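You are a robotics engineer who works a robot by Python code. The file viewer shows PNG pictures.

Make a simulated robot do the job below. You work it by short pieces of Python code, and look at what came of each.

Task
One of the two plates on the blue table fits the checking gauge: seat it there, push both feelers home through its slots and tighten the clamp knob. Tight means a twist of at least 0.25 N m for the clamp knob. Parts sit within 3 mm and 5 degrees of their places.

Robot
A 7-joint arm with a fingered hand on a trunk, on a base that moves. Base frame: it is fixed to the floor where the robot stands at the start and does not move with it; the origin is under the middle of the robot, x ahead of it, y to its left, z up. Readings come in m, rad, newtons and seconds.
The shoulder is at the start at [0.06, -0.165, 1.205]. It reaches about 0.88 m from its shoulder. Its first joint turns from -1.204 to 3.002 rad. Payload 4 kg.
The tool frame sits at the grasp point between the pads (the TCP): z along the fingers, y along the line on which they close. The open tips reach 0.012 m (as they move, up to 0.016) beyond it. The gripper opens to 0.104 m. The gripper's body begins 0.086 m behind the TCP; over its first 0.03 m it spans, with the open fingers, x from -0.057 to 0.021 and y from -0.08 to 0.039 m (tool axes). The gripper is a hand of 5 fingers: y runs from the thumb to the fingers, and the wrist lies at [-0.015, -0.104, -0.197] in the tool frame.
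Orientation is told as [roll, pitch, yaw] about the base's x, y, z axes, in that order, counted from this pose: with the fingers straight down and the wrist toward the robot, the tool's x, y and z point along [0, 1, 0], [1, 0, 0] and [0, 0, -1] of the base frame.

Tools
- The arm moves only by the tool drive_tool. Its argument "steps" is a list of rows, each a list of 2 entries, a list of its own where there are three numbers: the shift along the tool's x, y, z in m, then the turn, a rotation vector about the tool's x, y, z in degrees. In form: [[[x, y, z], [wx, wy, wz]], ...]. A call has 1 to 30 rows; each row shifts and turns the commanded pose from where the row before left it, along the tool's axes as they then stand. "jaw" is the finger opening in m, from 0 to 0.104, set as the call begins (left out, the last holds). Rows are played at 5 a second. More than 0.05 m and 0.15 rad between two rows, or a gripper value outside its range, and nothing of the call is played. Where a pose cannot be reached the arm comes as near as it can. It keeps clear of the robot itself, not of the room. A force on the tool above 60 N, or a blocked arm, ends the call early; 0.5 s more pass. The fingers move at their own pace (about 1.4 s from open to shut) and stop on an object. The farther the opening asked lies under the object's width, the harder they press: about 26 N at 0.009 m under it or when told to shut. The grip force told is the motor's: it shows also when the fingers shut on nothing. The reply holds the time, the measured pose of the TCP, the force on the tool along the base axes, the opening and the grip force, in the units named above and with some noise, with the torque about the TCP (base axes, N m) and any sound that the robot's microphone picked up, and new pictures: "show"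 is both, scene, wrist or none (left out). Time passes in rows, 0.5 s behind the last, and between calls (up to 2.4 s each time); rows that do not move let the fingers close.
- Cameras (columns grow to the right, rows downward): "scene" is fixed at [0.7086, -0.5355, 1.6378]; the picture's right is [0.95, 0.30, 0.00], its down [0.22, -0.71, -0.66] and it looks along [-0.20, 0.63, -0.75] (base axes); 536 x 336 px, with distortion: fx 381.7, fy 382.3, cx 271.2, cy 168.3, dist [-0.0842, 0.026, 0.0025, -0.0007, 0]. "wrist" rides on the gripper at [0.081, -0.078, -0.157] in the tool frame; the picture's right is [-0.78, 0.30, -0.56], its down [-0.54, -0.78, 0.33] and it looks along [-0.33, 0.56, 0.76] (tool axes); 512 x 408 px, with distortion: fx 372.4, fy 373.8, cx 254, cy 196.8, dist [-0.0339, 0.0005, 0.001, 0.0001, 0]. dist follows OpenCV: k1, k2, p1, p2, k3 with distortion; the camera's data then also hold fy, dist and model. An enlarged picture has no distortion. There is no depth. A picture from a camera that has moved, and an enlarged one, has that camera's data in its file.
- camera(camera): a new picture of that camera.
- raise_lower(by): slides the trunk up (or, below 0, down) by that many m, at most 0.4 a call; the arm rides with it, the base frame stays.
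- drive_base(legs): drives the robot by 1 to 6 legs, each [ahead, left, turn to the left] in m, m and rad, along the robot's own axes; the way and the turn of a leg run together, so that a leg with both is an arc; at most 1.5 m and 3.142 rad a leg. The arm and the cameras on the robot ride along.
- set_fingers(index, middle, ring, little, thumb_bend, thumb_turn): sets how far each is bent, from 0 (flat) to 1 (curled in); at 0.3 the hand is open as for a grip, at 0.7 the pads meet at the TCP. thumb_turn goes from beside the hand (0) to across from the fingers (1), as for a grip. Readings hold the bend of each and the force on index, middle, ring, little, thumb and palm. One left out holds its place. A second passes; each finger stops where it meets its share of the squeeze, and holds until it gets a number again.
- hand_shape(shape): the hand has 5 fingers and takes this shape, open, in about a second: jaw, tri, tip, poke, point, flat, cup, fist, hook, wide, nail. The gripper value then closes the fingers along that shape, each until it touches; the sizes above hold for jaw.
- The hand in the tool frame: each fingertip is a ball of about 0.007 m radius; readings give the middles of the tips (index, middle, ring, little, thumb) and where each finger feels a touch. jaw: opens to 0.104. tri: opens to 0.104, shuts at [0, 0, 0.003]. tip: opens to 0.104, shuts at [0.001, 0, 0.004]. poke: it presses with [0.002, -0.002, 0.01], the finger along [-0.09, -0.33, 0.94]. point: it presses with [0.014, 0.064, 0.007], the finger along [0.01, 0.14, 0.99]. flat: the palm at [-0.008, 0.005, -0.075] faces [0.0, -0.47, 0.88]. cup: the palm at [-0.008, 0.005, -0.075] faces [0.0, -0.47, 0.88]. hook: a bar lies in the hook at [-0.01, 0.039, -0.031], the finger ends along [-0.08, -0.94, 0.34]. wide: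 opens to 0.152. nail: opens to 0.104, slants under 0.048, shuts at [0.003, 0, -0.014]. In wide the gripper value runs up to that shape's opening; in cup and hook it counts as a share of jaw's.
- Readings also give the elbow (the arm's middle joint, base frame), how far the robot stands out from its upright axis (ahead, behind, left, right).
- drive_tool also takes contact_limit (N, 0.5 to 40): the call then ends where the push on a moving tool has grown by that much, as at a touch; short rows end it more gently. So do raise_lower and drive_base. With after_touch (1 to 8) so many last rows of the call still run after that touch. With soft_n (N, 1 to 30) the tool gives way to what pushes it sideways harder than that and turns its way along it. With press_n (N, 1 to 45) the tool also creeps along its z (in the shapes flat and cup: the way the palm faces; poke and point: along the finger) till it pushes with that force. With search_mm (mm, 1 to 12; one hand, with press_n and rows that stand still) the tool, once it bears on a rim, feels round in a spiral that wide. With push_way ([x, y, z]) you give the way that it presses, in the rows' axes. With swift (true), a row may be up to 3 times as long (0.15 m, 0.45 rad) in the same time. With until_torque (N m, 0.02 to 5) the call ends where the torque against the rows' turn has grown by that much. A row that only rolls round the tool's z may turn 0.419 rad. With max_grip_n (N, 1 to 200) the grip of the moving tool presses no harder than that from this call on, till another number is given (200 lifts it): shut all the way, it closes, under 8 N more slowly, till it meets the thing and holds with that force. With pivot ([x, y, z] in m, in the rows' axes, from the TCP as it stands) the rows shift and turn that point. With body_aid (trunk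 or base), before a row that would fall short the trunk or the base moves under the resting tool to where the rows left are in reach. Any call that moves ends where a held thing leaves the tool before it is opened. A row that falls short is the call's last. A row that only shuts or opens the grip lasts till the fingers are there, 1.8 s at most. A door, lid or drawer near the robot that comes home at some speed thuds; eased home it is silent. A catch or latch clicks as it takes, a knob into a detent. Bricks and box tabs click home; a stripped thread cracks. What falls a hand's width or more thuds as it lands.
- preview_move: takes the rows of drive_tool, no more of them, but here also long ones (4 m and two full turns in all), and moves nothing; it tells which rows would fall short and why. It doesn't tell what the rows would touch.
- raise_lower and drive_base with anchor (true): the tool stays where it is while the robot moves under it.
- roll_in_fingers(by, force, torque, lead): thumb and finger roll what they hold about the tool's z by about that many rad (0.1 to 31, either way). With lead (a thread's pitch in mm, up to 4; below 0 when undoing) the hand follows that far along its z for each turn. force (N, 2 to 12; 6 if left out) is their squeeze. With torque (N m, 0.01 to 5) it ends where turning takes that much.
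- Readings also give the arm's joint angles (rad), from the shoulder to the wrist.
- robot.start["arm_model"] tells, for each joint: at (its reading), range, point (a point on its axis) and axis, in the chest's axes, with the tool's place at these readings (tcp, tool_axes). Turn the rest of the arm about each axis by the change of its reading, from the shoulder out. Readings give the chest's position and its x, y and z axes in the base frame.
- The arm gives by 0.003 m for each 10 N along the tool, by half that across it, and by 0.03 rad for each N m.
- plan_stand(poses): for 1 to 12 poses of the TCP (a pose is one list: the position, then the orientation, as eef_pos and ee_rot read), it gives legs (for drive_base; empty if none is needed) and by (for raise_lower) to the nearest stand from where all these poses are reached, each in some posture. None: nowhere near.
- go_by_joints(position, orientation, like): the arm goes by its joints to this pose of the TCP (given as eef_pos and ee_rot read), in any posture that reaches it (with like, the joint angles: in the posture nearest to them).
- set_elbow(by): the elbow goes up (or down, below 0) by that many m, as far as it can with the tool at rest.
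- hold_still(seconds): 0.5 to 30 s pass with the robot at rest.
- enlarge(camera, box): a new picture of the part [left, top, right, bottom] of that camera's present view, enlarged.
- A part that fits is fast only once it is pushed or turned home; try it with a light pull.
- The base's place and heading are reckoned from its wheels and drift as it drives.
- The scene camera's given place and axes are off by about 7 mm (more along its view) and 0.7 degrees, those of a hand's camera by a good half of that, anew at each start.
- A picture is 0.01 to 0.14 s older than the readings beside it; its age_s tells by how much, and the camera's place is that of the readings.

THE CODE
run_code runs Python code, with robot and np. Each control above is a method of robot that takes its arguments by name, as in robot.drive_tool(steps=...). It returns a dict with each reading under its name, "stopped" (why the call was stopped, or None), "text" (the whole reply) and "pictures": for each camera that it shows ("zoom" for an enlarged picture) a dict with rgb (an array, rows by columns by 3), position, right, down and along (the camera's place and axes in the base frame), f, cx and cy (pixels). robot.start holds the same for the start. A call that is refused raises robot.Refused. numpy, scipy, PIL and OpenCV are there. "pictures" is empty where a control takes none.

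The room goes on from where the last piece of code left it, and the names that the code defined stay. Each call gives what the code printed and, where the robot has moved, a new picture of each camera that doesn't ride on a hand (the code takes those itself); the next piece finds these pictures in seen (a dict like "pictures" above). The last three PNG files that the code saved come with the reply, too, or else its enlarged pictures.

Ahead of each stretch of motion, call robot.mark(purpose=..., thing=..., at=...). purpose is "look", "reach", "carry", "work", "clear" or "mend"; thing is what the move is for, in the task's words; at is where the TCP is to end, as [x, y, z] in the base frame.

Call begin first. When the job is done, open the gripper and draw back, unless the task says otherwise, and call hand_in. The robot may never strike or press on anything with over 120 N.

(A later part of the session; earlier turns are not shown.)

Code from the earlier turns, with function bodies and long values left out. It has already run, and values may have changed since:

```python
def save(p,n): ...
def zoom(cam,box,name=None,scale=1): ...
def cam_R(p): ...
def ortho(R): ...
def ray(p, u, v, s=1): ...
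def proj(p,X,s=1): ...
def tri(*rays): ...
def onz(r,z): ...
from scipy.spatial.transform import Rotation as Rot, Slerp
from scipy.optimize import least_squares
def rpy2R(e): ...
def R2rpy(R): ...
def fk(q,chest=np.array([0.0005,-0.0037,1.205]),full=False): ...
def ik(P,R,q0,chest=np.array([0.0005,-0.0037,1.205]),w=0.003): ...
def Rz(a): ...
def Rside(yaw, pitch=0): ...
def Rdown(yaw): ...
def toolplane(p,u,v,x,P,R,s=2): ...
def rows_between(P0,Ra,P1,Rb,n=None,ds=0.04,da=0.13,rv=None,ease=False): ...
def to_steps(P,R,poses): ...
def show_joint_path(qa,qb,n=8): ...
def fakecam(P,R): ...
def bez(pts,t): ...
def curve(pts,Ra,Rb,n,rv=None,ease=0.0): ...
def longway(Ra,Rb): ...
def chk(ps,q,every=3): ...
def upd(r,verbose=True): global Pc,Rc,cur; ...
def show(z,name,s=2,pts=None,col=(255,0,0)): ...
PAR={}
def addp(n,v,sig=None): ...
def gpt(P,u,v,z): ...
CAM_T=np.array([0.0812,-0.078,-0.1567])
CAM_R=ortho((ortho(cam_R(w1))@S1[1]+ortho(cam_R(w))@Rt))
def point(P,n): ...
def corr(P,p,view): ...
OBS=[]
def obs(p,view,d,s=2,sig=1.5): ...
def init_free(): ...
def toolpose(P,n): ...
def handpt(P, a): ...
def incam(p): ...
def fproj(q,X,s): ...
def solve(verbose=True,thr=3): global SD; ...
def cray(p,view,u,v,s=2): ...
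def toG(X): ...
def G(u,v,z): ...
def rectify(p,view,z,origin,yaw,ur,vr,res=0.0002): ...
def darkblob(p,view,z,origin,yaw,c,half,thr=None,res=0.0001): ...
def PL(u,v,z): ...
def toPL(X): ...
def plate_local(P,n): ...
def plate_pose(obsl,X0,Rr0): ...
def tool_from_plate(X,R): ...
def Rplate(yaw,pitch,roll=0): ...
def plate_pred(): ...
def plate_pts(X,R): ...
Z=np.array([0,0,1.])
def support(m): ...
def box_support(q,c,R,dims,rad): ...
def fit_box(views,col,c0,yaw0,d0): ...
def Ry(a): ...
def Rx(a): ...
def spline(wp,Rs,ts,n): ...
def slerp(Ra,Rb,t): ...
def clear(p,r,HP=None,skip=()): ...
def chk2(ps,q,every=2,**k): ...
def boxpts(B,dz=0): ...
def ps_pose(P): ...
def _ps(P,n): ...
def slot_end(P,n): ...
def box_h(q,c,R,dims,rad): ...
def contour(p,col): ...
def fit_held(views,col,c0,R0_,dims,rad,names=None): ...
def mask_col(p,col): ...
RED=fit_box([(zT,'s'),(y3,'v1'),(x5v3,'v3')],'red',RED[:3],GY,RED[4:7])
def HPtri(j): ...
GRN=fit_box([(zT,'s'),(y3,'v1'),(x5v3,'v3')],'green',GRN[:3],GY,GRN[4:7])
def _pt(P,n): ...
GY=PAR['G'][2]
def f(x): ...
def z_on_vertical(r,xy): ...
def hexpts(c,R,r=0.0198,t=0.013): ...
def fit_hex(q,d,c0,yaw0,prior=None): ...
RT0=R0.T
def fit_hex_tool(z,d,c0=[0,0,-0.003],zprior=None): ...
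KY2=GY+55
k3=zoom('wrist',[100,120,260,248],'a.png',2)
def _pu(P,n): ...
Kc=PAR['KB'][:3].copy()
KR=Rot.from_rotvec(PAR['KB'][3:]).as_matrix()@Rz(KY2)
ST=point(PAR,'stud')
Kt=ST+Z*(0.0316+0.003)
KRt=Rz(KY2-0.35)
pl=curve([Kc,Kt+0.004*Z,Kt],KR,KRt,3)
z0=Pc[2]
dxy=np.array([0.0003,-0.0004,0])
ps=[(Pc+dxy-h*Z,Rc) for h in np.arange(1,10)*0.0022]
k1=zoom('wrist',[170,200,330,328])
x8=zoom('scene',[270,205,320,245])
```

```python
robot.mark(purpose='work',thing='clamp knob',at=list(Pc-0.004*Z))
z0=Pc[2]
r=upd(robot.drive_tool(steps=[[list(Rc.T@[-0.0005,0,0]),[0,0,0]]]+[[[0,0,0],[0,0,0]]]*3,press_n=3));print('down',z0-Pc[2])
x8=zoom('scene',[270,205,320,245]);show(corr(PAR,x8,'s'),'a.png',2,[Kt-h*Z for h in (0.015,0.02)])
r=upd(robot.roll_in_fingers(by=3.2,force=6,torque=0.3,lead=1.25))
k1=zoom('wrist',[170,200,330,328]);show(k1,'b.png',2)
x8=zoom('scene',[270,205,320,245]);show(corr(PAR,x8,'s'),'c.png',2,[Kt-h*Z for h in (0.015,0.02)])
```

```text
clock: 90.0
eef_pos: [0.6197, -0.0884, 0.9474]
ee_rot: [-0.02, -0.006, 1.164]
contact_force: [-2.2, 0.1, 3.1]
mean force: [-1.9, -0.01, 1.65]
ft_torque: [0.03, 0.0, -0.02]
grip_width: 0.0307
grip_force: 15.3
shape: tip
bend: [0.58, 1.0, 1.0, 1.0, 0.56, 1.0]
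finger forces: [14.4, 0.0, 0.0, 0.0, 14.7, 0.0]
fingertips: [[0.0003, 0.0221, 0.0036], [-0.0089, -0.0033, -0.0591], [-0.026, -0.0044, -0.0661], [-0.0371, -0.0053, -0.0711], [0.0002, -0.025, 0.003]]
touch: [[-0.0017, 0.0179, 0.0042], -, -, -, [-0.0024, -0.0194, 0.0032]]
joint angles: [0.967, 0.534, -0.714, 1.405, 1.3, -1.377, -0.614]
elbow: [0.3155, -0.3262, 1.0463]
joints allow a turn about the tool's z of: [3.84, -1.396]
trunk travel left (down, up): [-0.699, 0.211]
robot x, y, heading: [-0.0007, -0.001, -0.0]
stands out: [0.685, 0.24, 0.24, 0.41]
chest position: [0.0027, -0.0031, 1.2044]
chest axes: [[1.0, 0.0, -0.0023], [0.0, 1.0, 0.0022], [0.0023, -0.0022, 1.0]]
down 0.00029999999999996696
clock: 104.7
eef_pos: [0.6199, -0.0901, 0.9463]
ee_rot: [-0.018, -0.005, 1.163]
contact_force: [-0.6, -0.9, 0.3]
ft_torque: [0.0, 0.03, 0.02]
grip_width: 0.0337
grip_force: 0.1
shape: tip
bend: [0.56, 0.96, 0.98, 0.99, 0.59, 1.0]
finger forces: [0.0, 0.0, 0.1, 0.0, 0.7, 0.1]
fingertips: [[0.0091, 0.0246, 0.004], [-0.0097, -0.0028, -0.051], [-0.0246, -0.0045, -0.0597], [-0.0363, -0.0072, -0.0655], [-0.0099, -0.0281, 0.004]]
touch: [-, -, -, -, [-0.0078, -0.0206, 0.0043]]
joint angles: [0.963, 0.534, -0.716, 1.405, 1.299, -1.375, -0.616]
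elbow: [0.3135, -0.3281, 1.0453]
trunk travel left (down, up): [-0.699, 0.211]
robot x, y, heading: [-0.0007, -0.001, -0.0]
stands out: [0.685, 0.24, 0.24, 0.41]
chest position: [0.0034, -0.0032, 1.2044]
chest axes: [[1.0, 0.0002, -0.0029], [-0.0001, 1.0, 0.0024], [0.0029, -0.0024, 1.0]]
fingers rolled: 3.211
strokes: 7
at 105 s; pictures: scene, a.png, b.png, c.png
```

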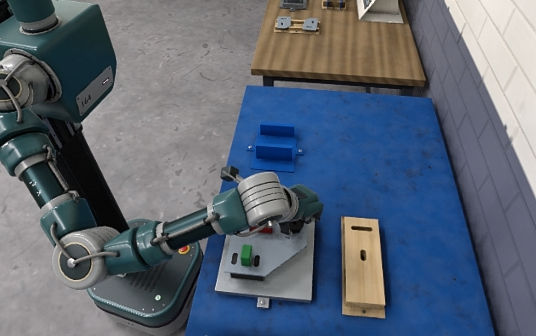

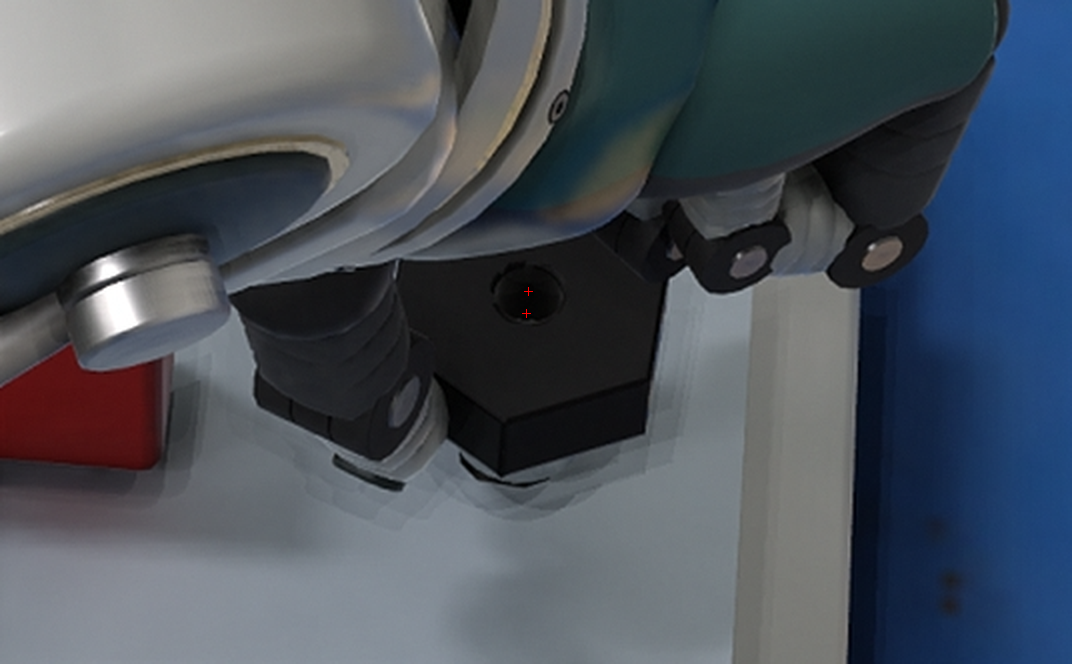

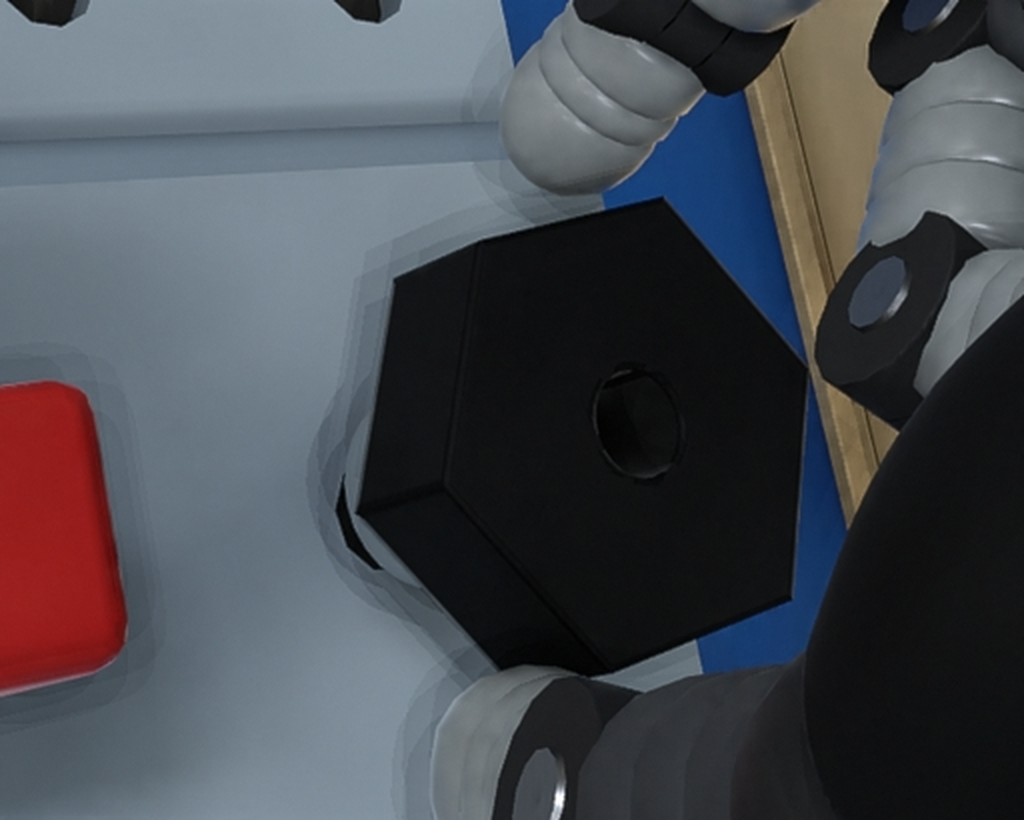

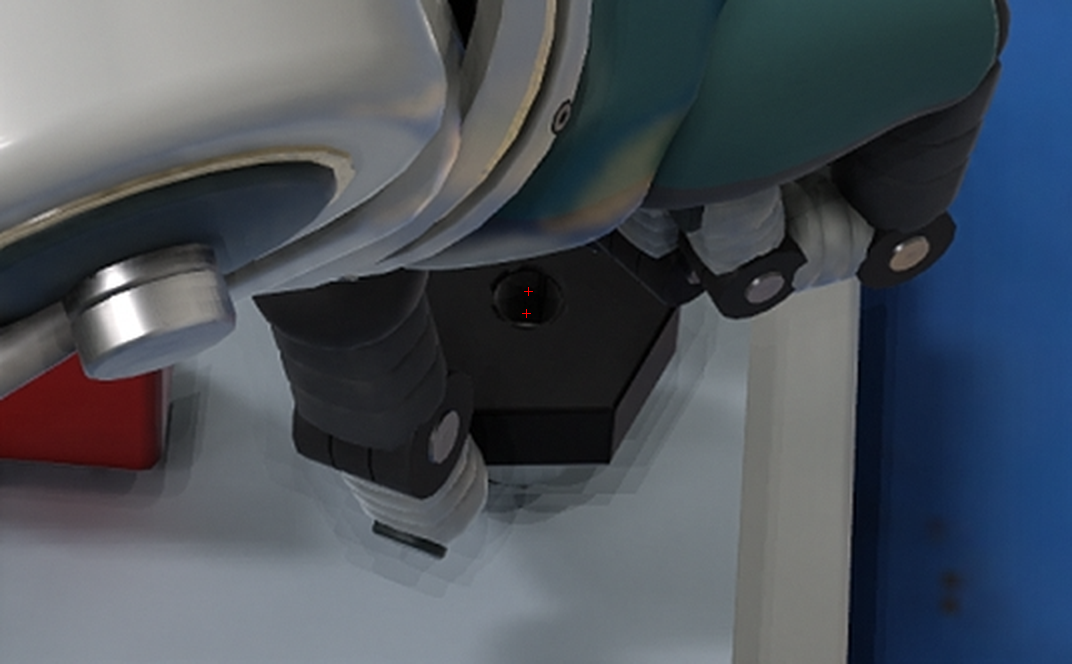

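```python
kc,kR=fit_hex_tool(k1,{0:(663,197),1:(808,372),2:(792,600),4:(446,488),5:(478,242),10:(357,513),11:(395,280),12:(638,422)})
r=upd(robot.drive_tool(steps=[[[float(kc[0]),float(kc[1]),0],[0,0,0]]]),False);print(cur['finger forces'],cur['contact_force'])
r=upd(robot.roll_in_fingers(by=25,force=6,torque=0.35,lead=1.25))
k1=zoom('wrist',[170,200,330,328]);show(k1,'b.png',2)
x8=zoom('scene',[270,205,320,245]);show(corr(PAR,x8,'s'),'c.png',2,[Kt-h*Z for h in (0.015,0.02)])
```

```text
rms 0.9822106894167949 top centre in tool [-0.0037 -0.0017 -0.0041] rot [ 0.4194  1.036  18.1416] sd [0.0002 0.0002 0.0005 0.0067 0.0062 0.0034]
[0.0, 0.0, 0.0, 0.1, 0.0, 0.0] [0.4, -0.1, 0.8]
clock: 175.4
eef_pos: [0.6255, -0.0912, 0.9416]
ee_rot: [-0.009, -0.009, 0.979]
contact_force: [-0.3, -0.3, -0.5]
mean force: [0.02, 0.01, -0.06]
ft_torque: [-0.03, -0.01, 0.03]
grip_width: 0.0486
grip_force: 0.0
shape: tip
bend: [0.51, 0.93, 0.95, 0.96, 0.5, 1.0]
finger forces: [0.0, 0.1, 0.1, 0.1, 0.0, 0.0]
fingertips: [[0.0006, 0.0315, 0.0037], [-0.0081, -0.0034, -0.0473], [-0.0246, -0.007, -0.0564], [-0.0357, -0.0085, -0.062], [-0.001, -0.034, 0.0033]]
joint angles: [0.935, 0.552, -0.717, 1.464, 1.196, -1.316, -0.407]
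elbow: [0.3064, -0.3282, 1.0384]
trunk travel left (down, up): [-0.699, 0.211]
robot x, y, heading: [-0.0007, -0.001, -0.0]
stands out: [0.689, 0.24, 0.24, 0.415]
chest position: [0.0026, -0.0038, 1.204]
chest axes: [[1.0, 0.0, -0.003], [0.0, 1.0, 0.0023], [0.003, -0.0023, 1.0]]
fingers rolled: 17.261
strokes: 27
stopped: the twist at the wrist rose to the torque asked for
at 175 s; pictures: scene, b.png, c.png
```

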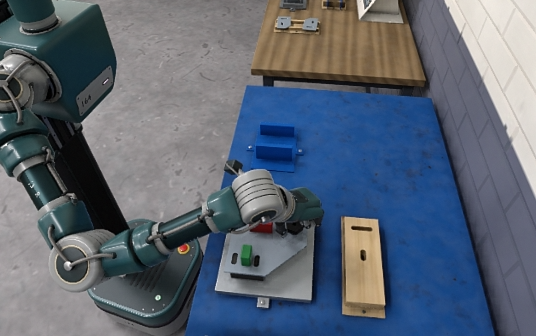

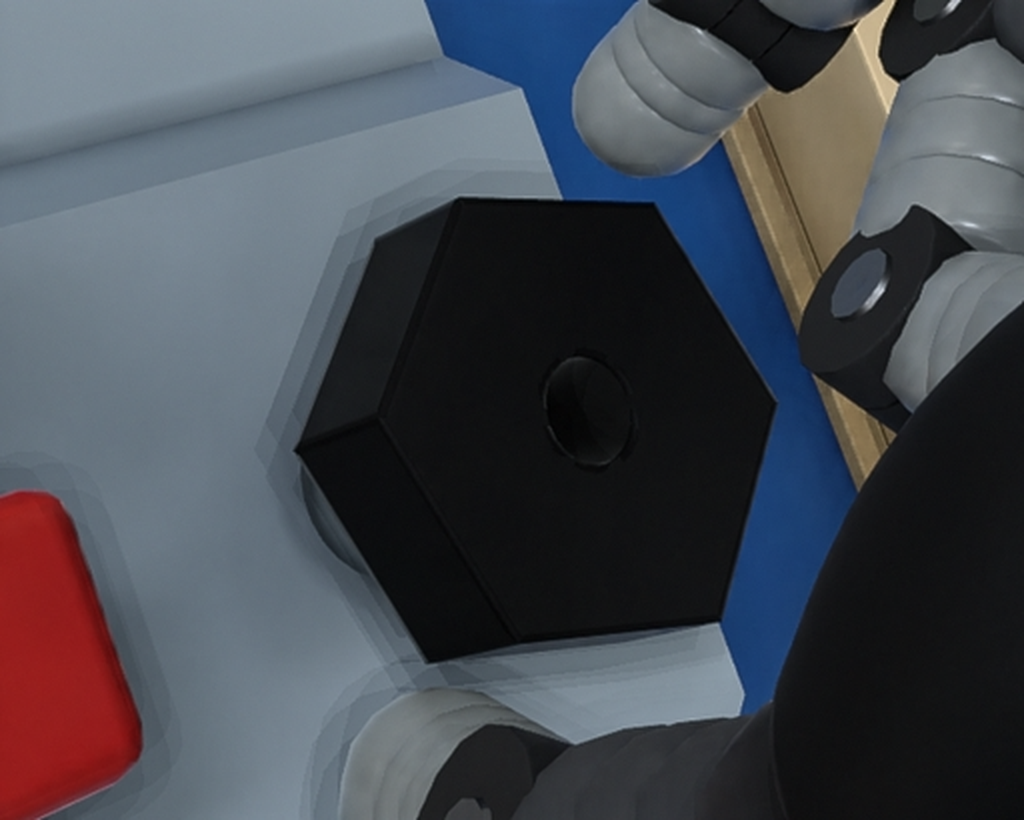

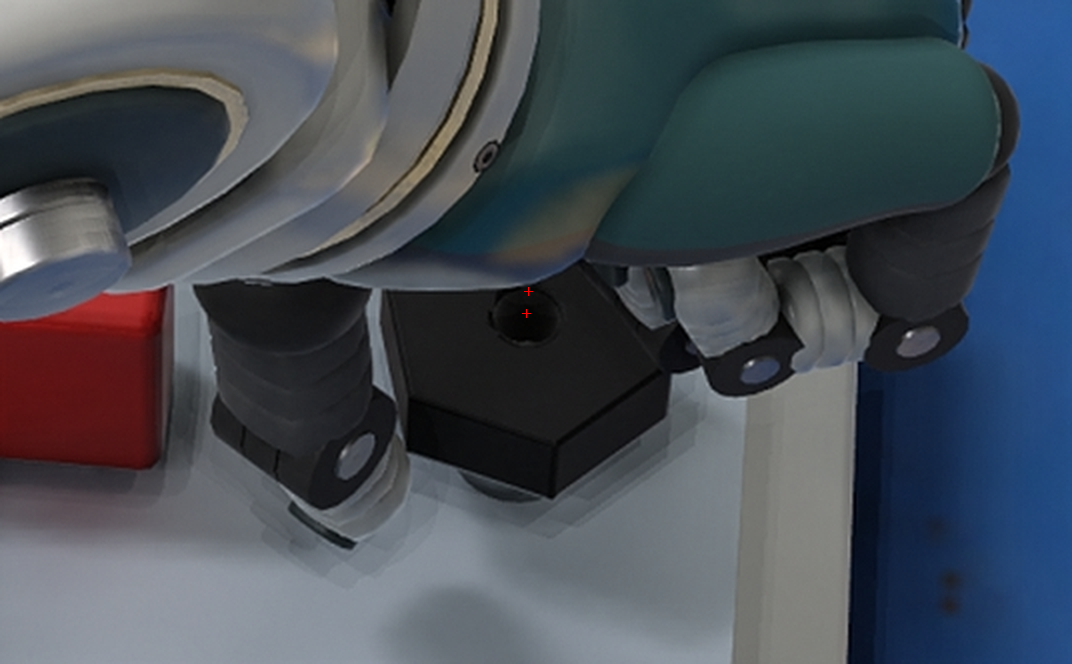

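```python
def hex_tool(z,d,yaw0):
    global RT0
    keep=RT0.copy();RT0=keep@Rz(yaw0)
    try: return fit_hex_tool(z,d)
    finally: RT0=keep
kc,kR=hex_tool(k1,{0:(655,203),1:(777,403),2:(721,623),3:(519,641),4:(380,417),5:(459,197),9:(426,662),10:(295,451),11:(375,241),12:(589,411)},-30)
Kw=Rc@kR;fy=np.degrees(np.arctan2(Kw[1,0],Kw[0,0]));hy=np.degrees(R2rpy(Rc)[2]);print('flat normal yaw',fy,'hand yaw',hy,'knob top',Pc+Rc@kc-ST)
def knob_angle(x,uvs):
    c=ST[:2];return [round(float(np.degrees(np.arctan2(*(onz(cray(x,'s',*uv),0.9466)[:2]-c)[::-1]))),1) for uv in uvs]
print(knob_angle(x8,[(555,443),(670,373),(408,402)]))
xk0=x8
d=(fy+60-hy);print('turn ccw',d)
Rn=Rz(d)@Rc;Pn=Pc+Rc@np.array([kc[0],kc[1]+0.001,0])
ps=curve([Pc,Pn],Rc,Rn,4,ease=0.4);print(robot.preview_move(steps=to_steps(Pc,Rc,ps))['text'],clear(Pn,Rn,HP=HPtri(0.049),skip=('stud',)))
```

```text
rms 0.6478409800912894 top centre in tool [ 0.0008 -0.0028 -0.0039] rot [0.7344 0.5528 0.0795] sd [0.0002 0.0002 0.0004 0.0054 0.0055 0.0032]
flat normal yaw 26.009839356803244 hand yaw 56.0925681433076 knob top [-0.0013 -0.0007  0.0136]
[-64.1, -9.5, -121.5]
turn ccw 29.91727121349564
every row is in reach
fingertips at the last pose, as now bent (base frame): [[0.625, -0.06, 0.938], [0.631, -0.096, 0.989], [0.647, -0.1, 0.998], [0.658, -0.102, 1.004], [0.622, -0.124, 0.939]] (0.0138, 'plate', 2)
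at 175 s; pictures: scene
```

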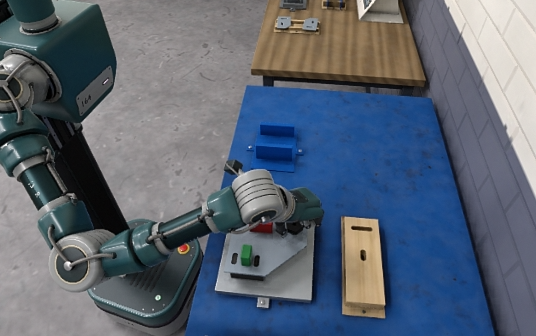

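```python
r=upd(robot.drive_tool(steps=to_steps(Pc,Rc,ps)),False);print(cur['finger forces'],cur['ft_torque'])
r=upd(robot.drive_tool(steps=[[[0,0,0],[0,0,0]]]*3,jaw=0.0,max_grip_n=200),False);print(cur['finger forces'],cur['ft_torque'],cur['contact_force'],cur['touch'])
xk1=zoom('scene',[270,205,320,245]);show(xk1,'a.png',2)
y0=R2rpy(Rc)[2]
r=upd(robot.drive_tool(steps=[[[0,0,0],[0,0,1.5]]]*20,until_torque=0.38));print('hand turned',np.degrees(y0-R2rpy(Rc)[2]))
xk2=zoom('scene',[270,205,320,245]);show(xk2,'b.png',2)
k1=zoom('wrist',[170,200,330,328]);show(k1,'c.png',2)
```

```text
[0.1, 0.0, 0.0, 0.0, 0.0, 0.0] [0.0, 0.02, 0.02]
[24.5, 0.0, 0.0, 0.0, 23.3, 0.0] [0.02, -0.03, -0.14] [2.0, 0.6, 0.5] [[0.0022, 0.0181, 0.0042], None, None, None, [-0.0007, -0.0178, 0.0029]]
clock: 181.8
eef_pos: [0.6237, -0.0915, 0.9417]
ee_rot: [0.002, -0.011, 1.224]
contact_force: [2.6, 0.0, 0.1]
ft_torque: [0.03, -0.01, 0.41]
grip_width: 0.0272
grip_force: 26.0
shape: tip
bend: [0.59, 1.0, 1.0, 1.0, 0.58, 1.0]
finger forces: [27.2, 0.0, 0.0, 0.0, 26.0, 0.0]
fingertips: [[0.0032, 0.0208, 0.0041], [-0.0083, -0.0022, -0.0594], [-0.0254, -0.0054, -0.0657], [-0.0376, -0.0058, -0.071], [-0.0034, -0.0231, 0.0019]]
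touch: [[0.002, 0.0175, 0.0042], -, -, -, [-0.0028, -0.0189, 0.0015]]
joint angles: [0.976, 0.518, -0.709, 1.342, 1.346, -1.401, -0.707]
elbow: [0.3214, -0.3211, 1.0455]
joints allow a turn about the tool's z of: [2.094, -1.222]
trunk travel left (down, up): [-0.699, 0.211]
robot x, y, heading: [-0.0007, -0.001, -0.0]
stands out: [0.69, 0.24, 0.24, 0.405]
chest position: [0.0052, -0.0028, 1.2043]
chest axes: [[1.0, 0.0001, -0.0036], [-0.0001, 1.0, 0.0022], [0.0036, -0.0022, 1.0]]
stopped in row 13: the torque grew by the amount asked; the commanded pose is now the measured one
hand turned 15.756339366097635
at 182 s; pictures: scene, a.png, b.png, c.png
```

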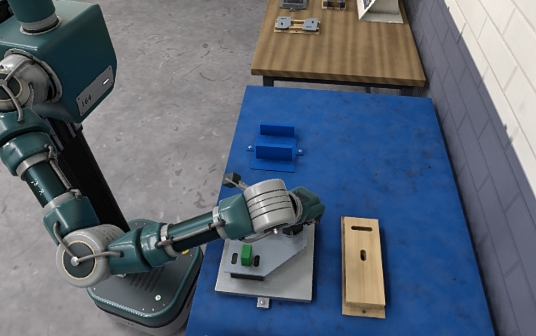

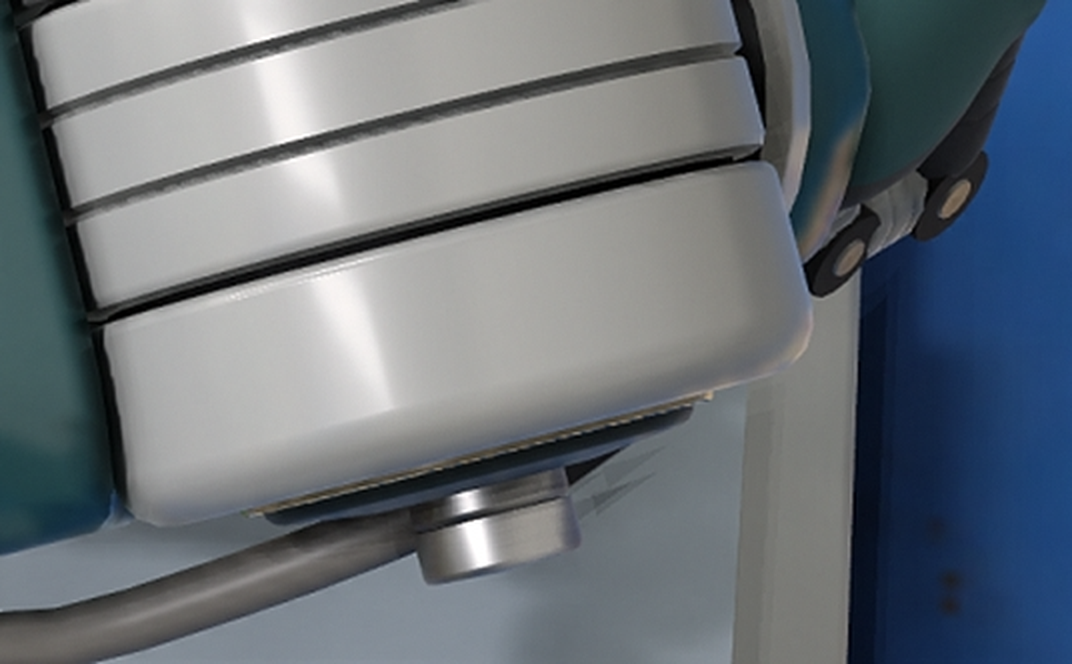

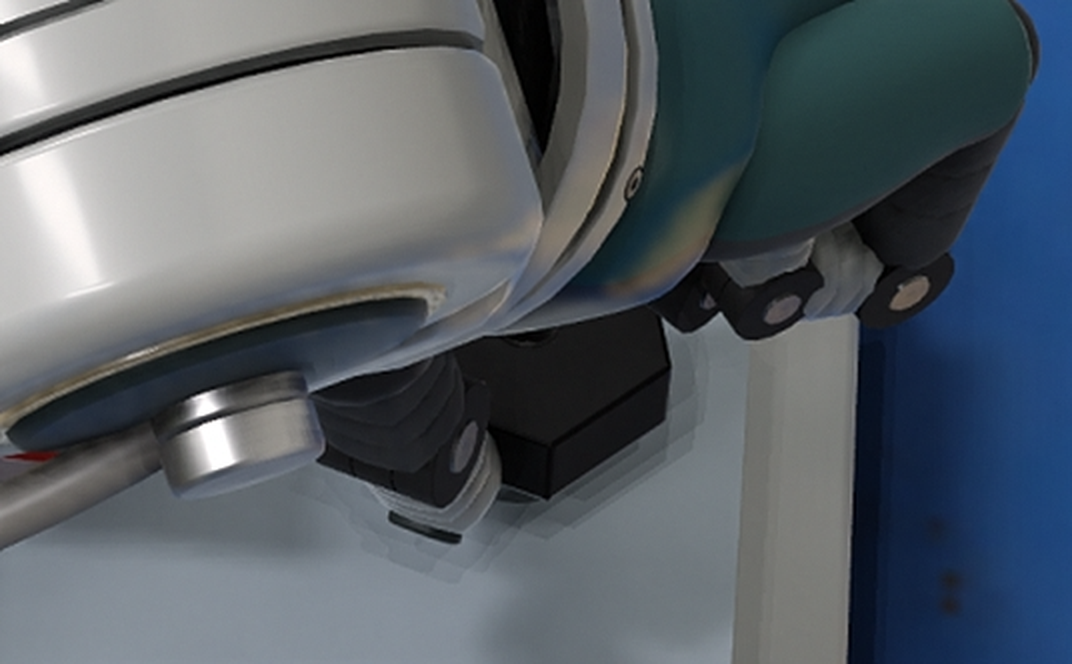

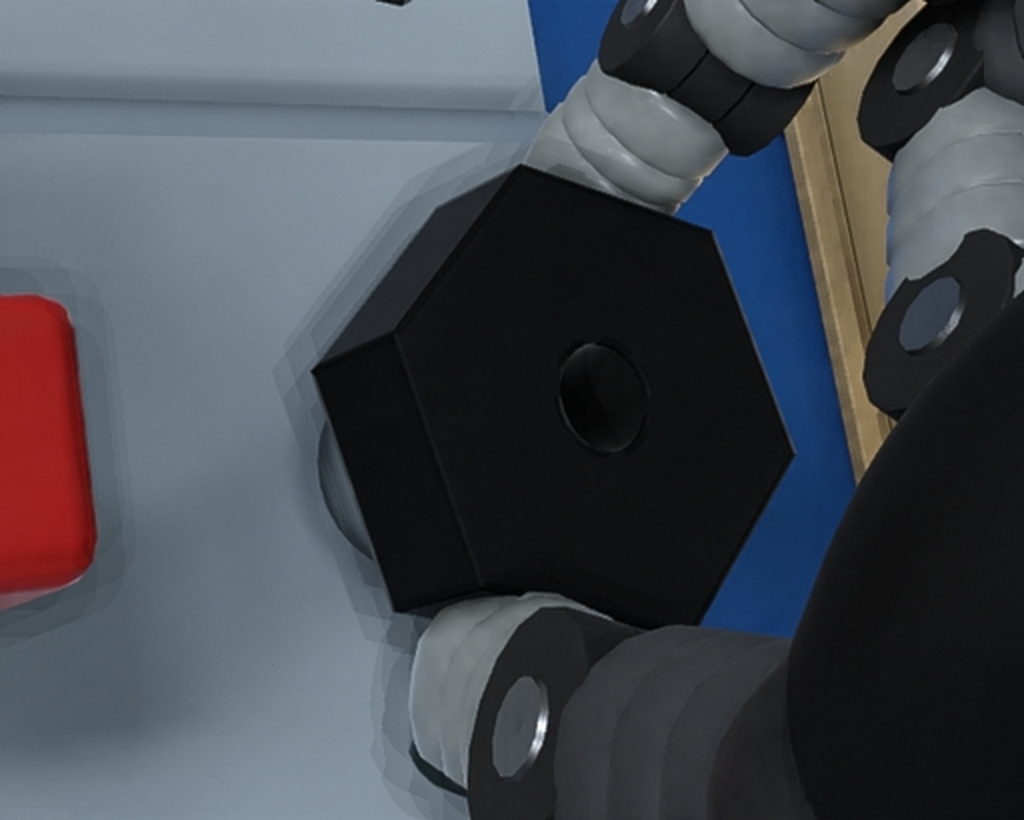

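```python
Pe=np.array([0.50,-0.02,1.08]);Re=Rdown(55)
ps=[(Pc,Rc),(Pc+0.002*Z,Rc),(Pc+0.01*Z,Rc),(Pc+0.024*Z,Rc)]
ps+=curve([ps[-1][0],Pc+0.11*Z,Pe],Rc,Re,9,ease=0.3)
print([clear(p,R,HP=HPtri(0.104))[0] for p,R in ps])
st=to_steps(Pc,Rc,ps);t=robot.preview_move(steps=st)['text'];print(t)
if t.startswith('every'):
    robot.mark(purpose='clear',thing='clamp knob',at=list(Pe))
    r=upd(robot.drive_tool(steps=st,jaw=0.104))
    f1=zoom('scene',[212,190,322,290]);show(f1,'a.png',2)
    f2=robot.camera(camera='wrist')['pictures']['wrist'];show(f2,'b.png',2)
```

```text
[0.0135, 0.0155, 0.0235, 0.034, 0.0382, 0.0456, 0.0559, 0.0682, 0.0811, 0.0936, 0.1049, 0.1191, 0.1346]
every row is in reach
fingertips at the last pose, as now bent (base frame): [[0.509, 0.001, 1.076], [0.505, -0.024, 1.139], [0.517, -0.036, 1.146], [0.526, -0.044, 1.151], [0.489, -0.038, 1.078]]
clock: 189.7
eef_pos: [0.4989, -0.0191, 1.0788]
ee_rot: [-0.008, -0.002, 0.949]
contact_force: [0.8, -0.9, 0.6]
ft_torque: [0.02, 0.0, 0.05]
grip_width: 0.0915
grip_force: 0.0
shape: tip
bend: [0.32, 0.93, 0.95, 0.96, 0.33, 0.97]
finger forces: [0.0, 0.0, 0.0, 0.0, 0.0, 0.0]
fingertips: [[-0.0001, 0.0578, 0.0014], [-0.009, -0.0032, -0.0471], [-0.0249, -0.0071, -0.0566], [-0.0364, -0.0076, -0.0612], [-0.0006, -0.0606, 0.0008]]
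joint angles: [1.079, 0.548, -0.696, 1.976, 1.218, -1.623, 0.157]
elbow: [0.3299, -0.334, 1.0744]
joints allow a turn about the tool's z of: [3.142, -2.967]
trunk travel left (down, up): [-0.699, 0.211]
robot x, y, heading: [-0.0007, -0.001, -0.0]
stands out: [0.563, 0.24, 0.24, 0.411]
chest position: [0.0022, -0.0032, 1.2032]
chest axes: [[1.0, 0.0, -0.0026], [0.0, 1.0, 0.0021], [0.0026, -0.0021, 1.0]]
at 192 s; pictures: scene, a.png, b.png
```

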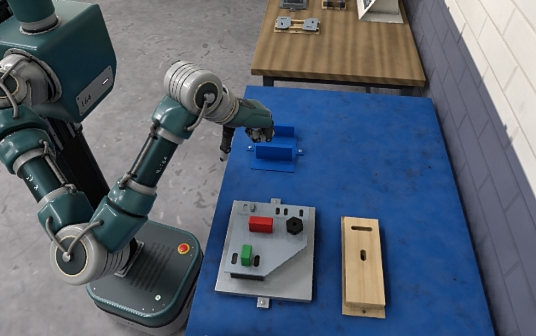

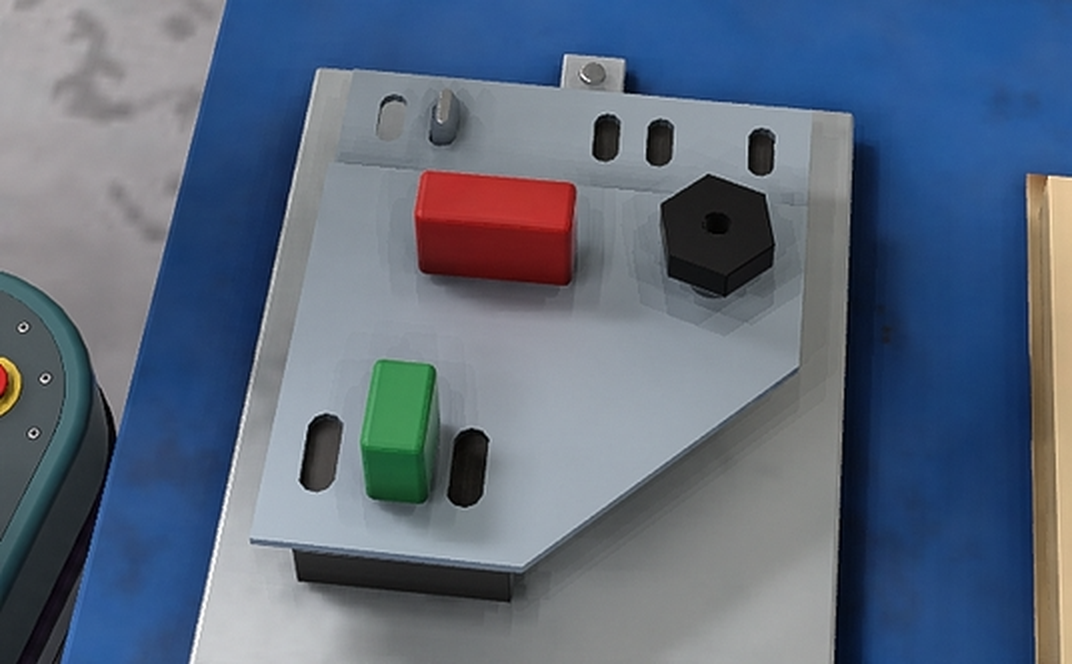

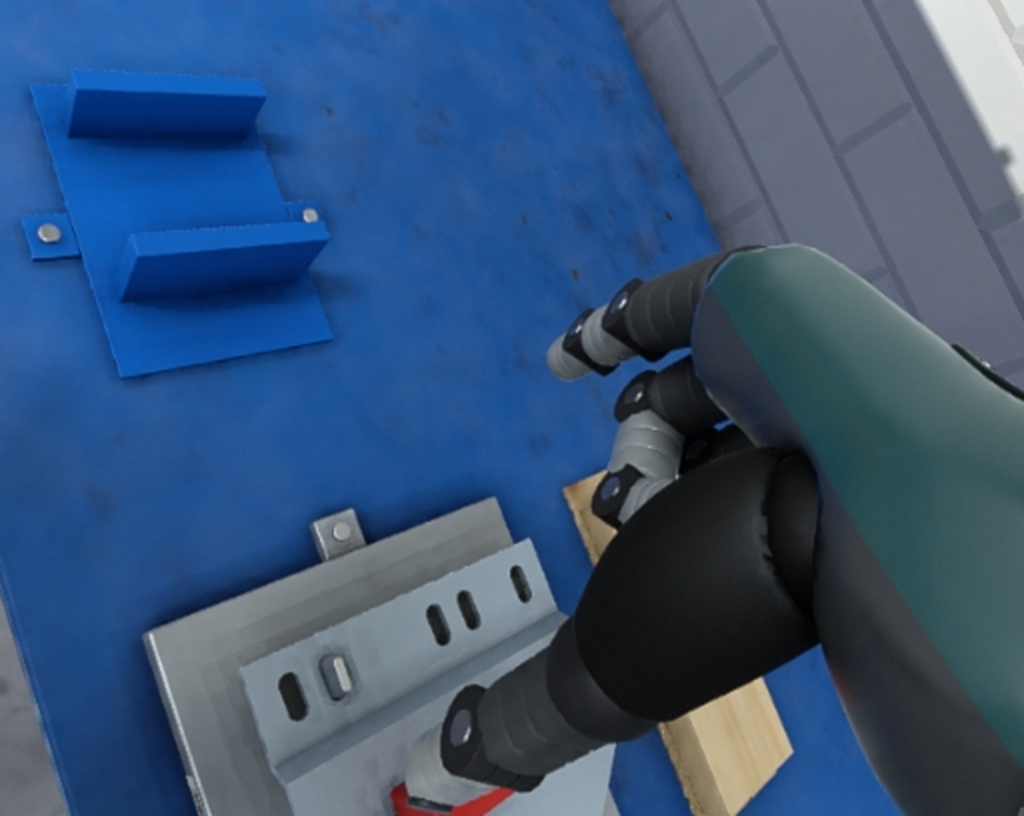

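```python
fr=zoom('scene',[240,208,310,245]);fg=zoom('scene',[222,238,282,282])
def fit_z(p,col,xy,B):
    q=corr(PAR,p,'s');S=support(mask_col(p,col))
    f=lambda x: box_support(q,G(x[0],xy[1],x[1]),Rz(GY+x[2]),B[4:7],B[7])-S
    s=least_squares(f,[xy[0],0.933,0],x_scale=[1e-3,1e-3,1]);print(col,s.x,'above plate',s.x[1]-PAR['Gz'][0]-0.004,'rms',np.sqrt((s.fun**2).mean()))
fit_z(fr,'red',(-0.0728,-0.0004),RED);fit_z(fg,'green',(-0.093,-0.0784),GRN)
print('in tray',RED[2]-PAR['tr--'][2],GRN[2]-PAR['tr--'][2])
show(corr(PAR,fr,'s'),'a.png',2,[point(PAR,'PU:st_xp'),point(PAR,'PU:st_xm'),G(0,0,PAR['Gz'][0]+0.004+0.0316)])
show(corr(PAR,fg,'s'),'b.png',2,[point(PAR,'PU:'+n) for n in ('c_xm','ch2','s1','s3')])
xk3=zoom('scene',[270,205,320,245],'c.png',2)
```

```text
red [-0.0727  0.9328  0.1165] above plate 0.01777391260072603 rms 0.3315153691907863
green [-0.093   0.9336  0.1307] above plate 0.018603982780149412 rms 1.248848722293165
in tray 0.01811152032117036 0.018264685878179532
at 195 s; pictures: a.png, b.png, c.png
```

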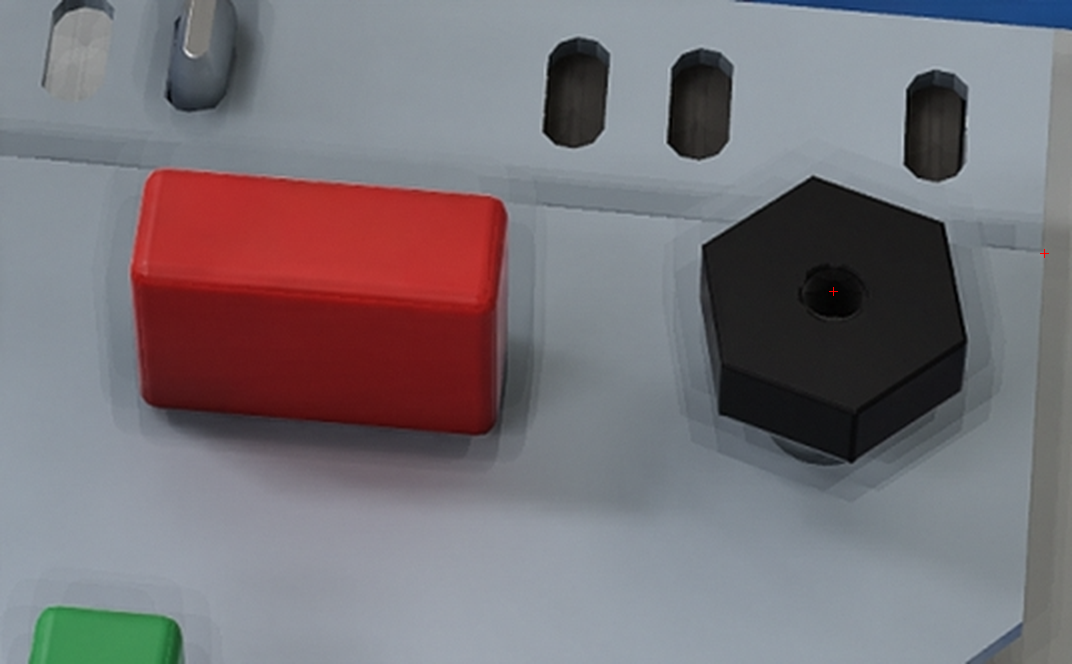

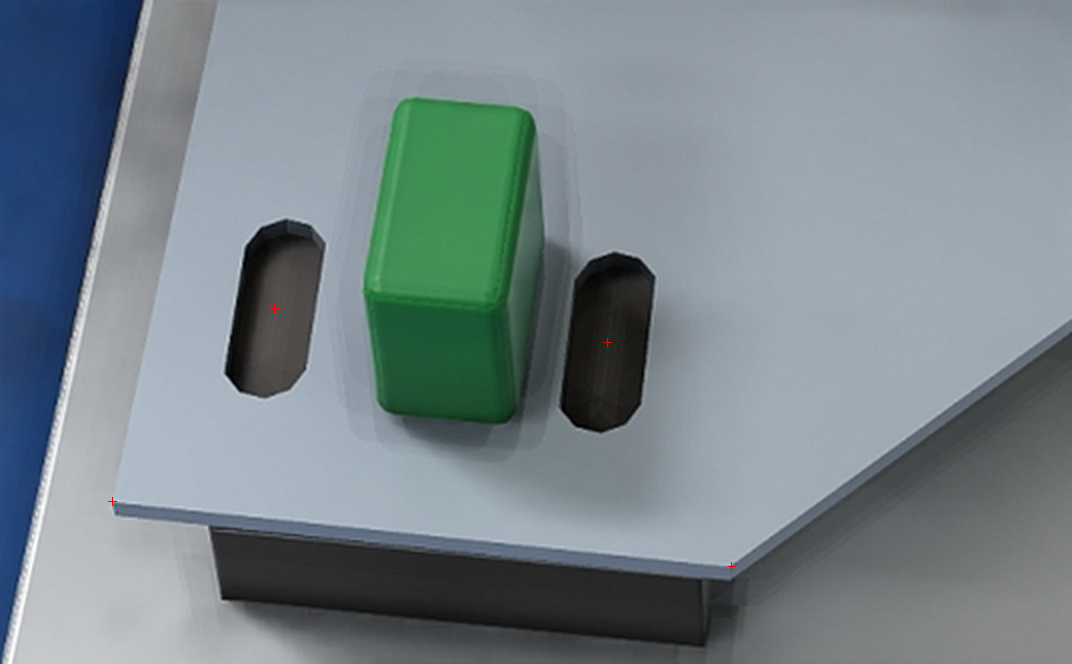

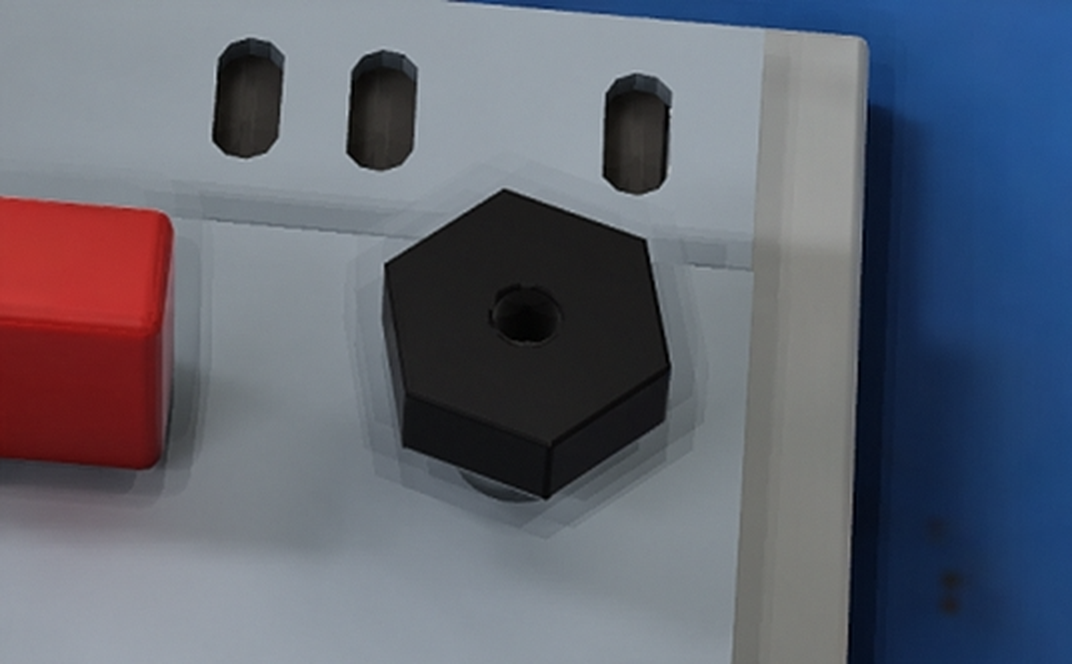

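Request:
hand_in()

```text
Handed in.
```

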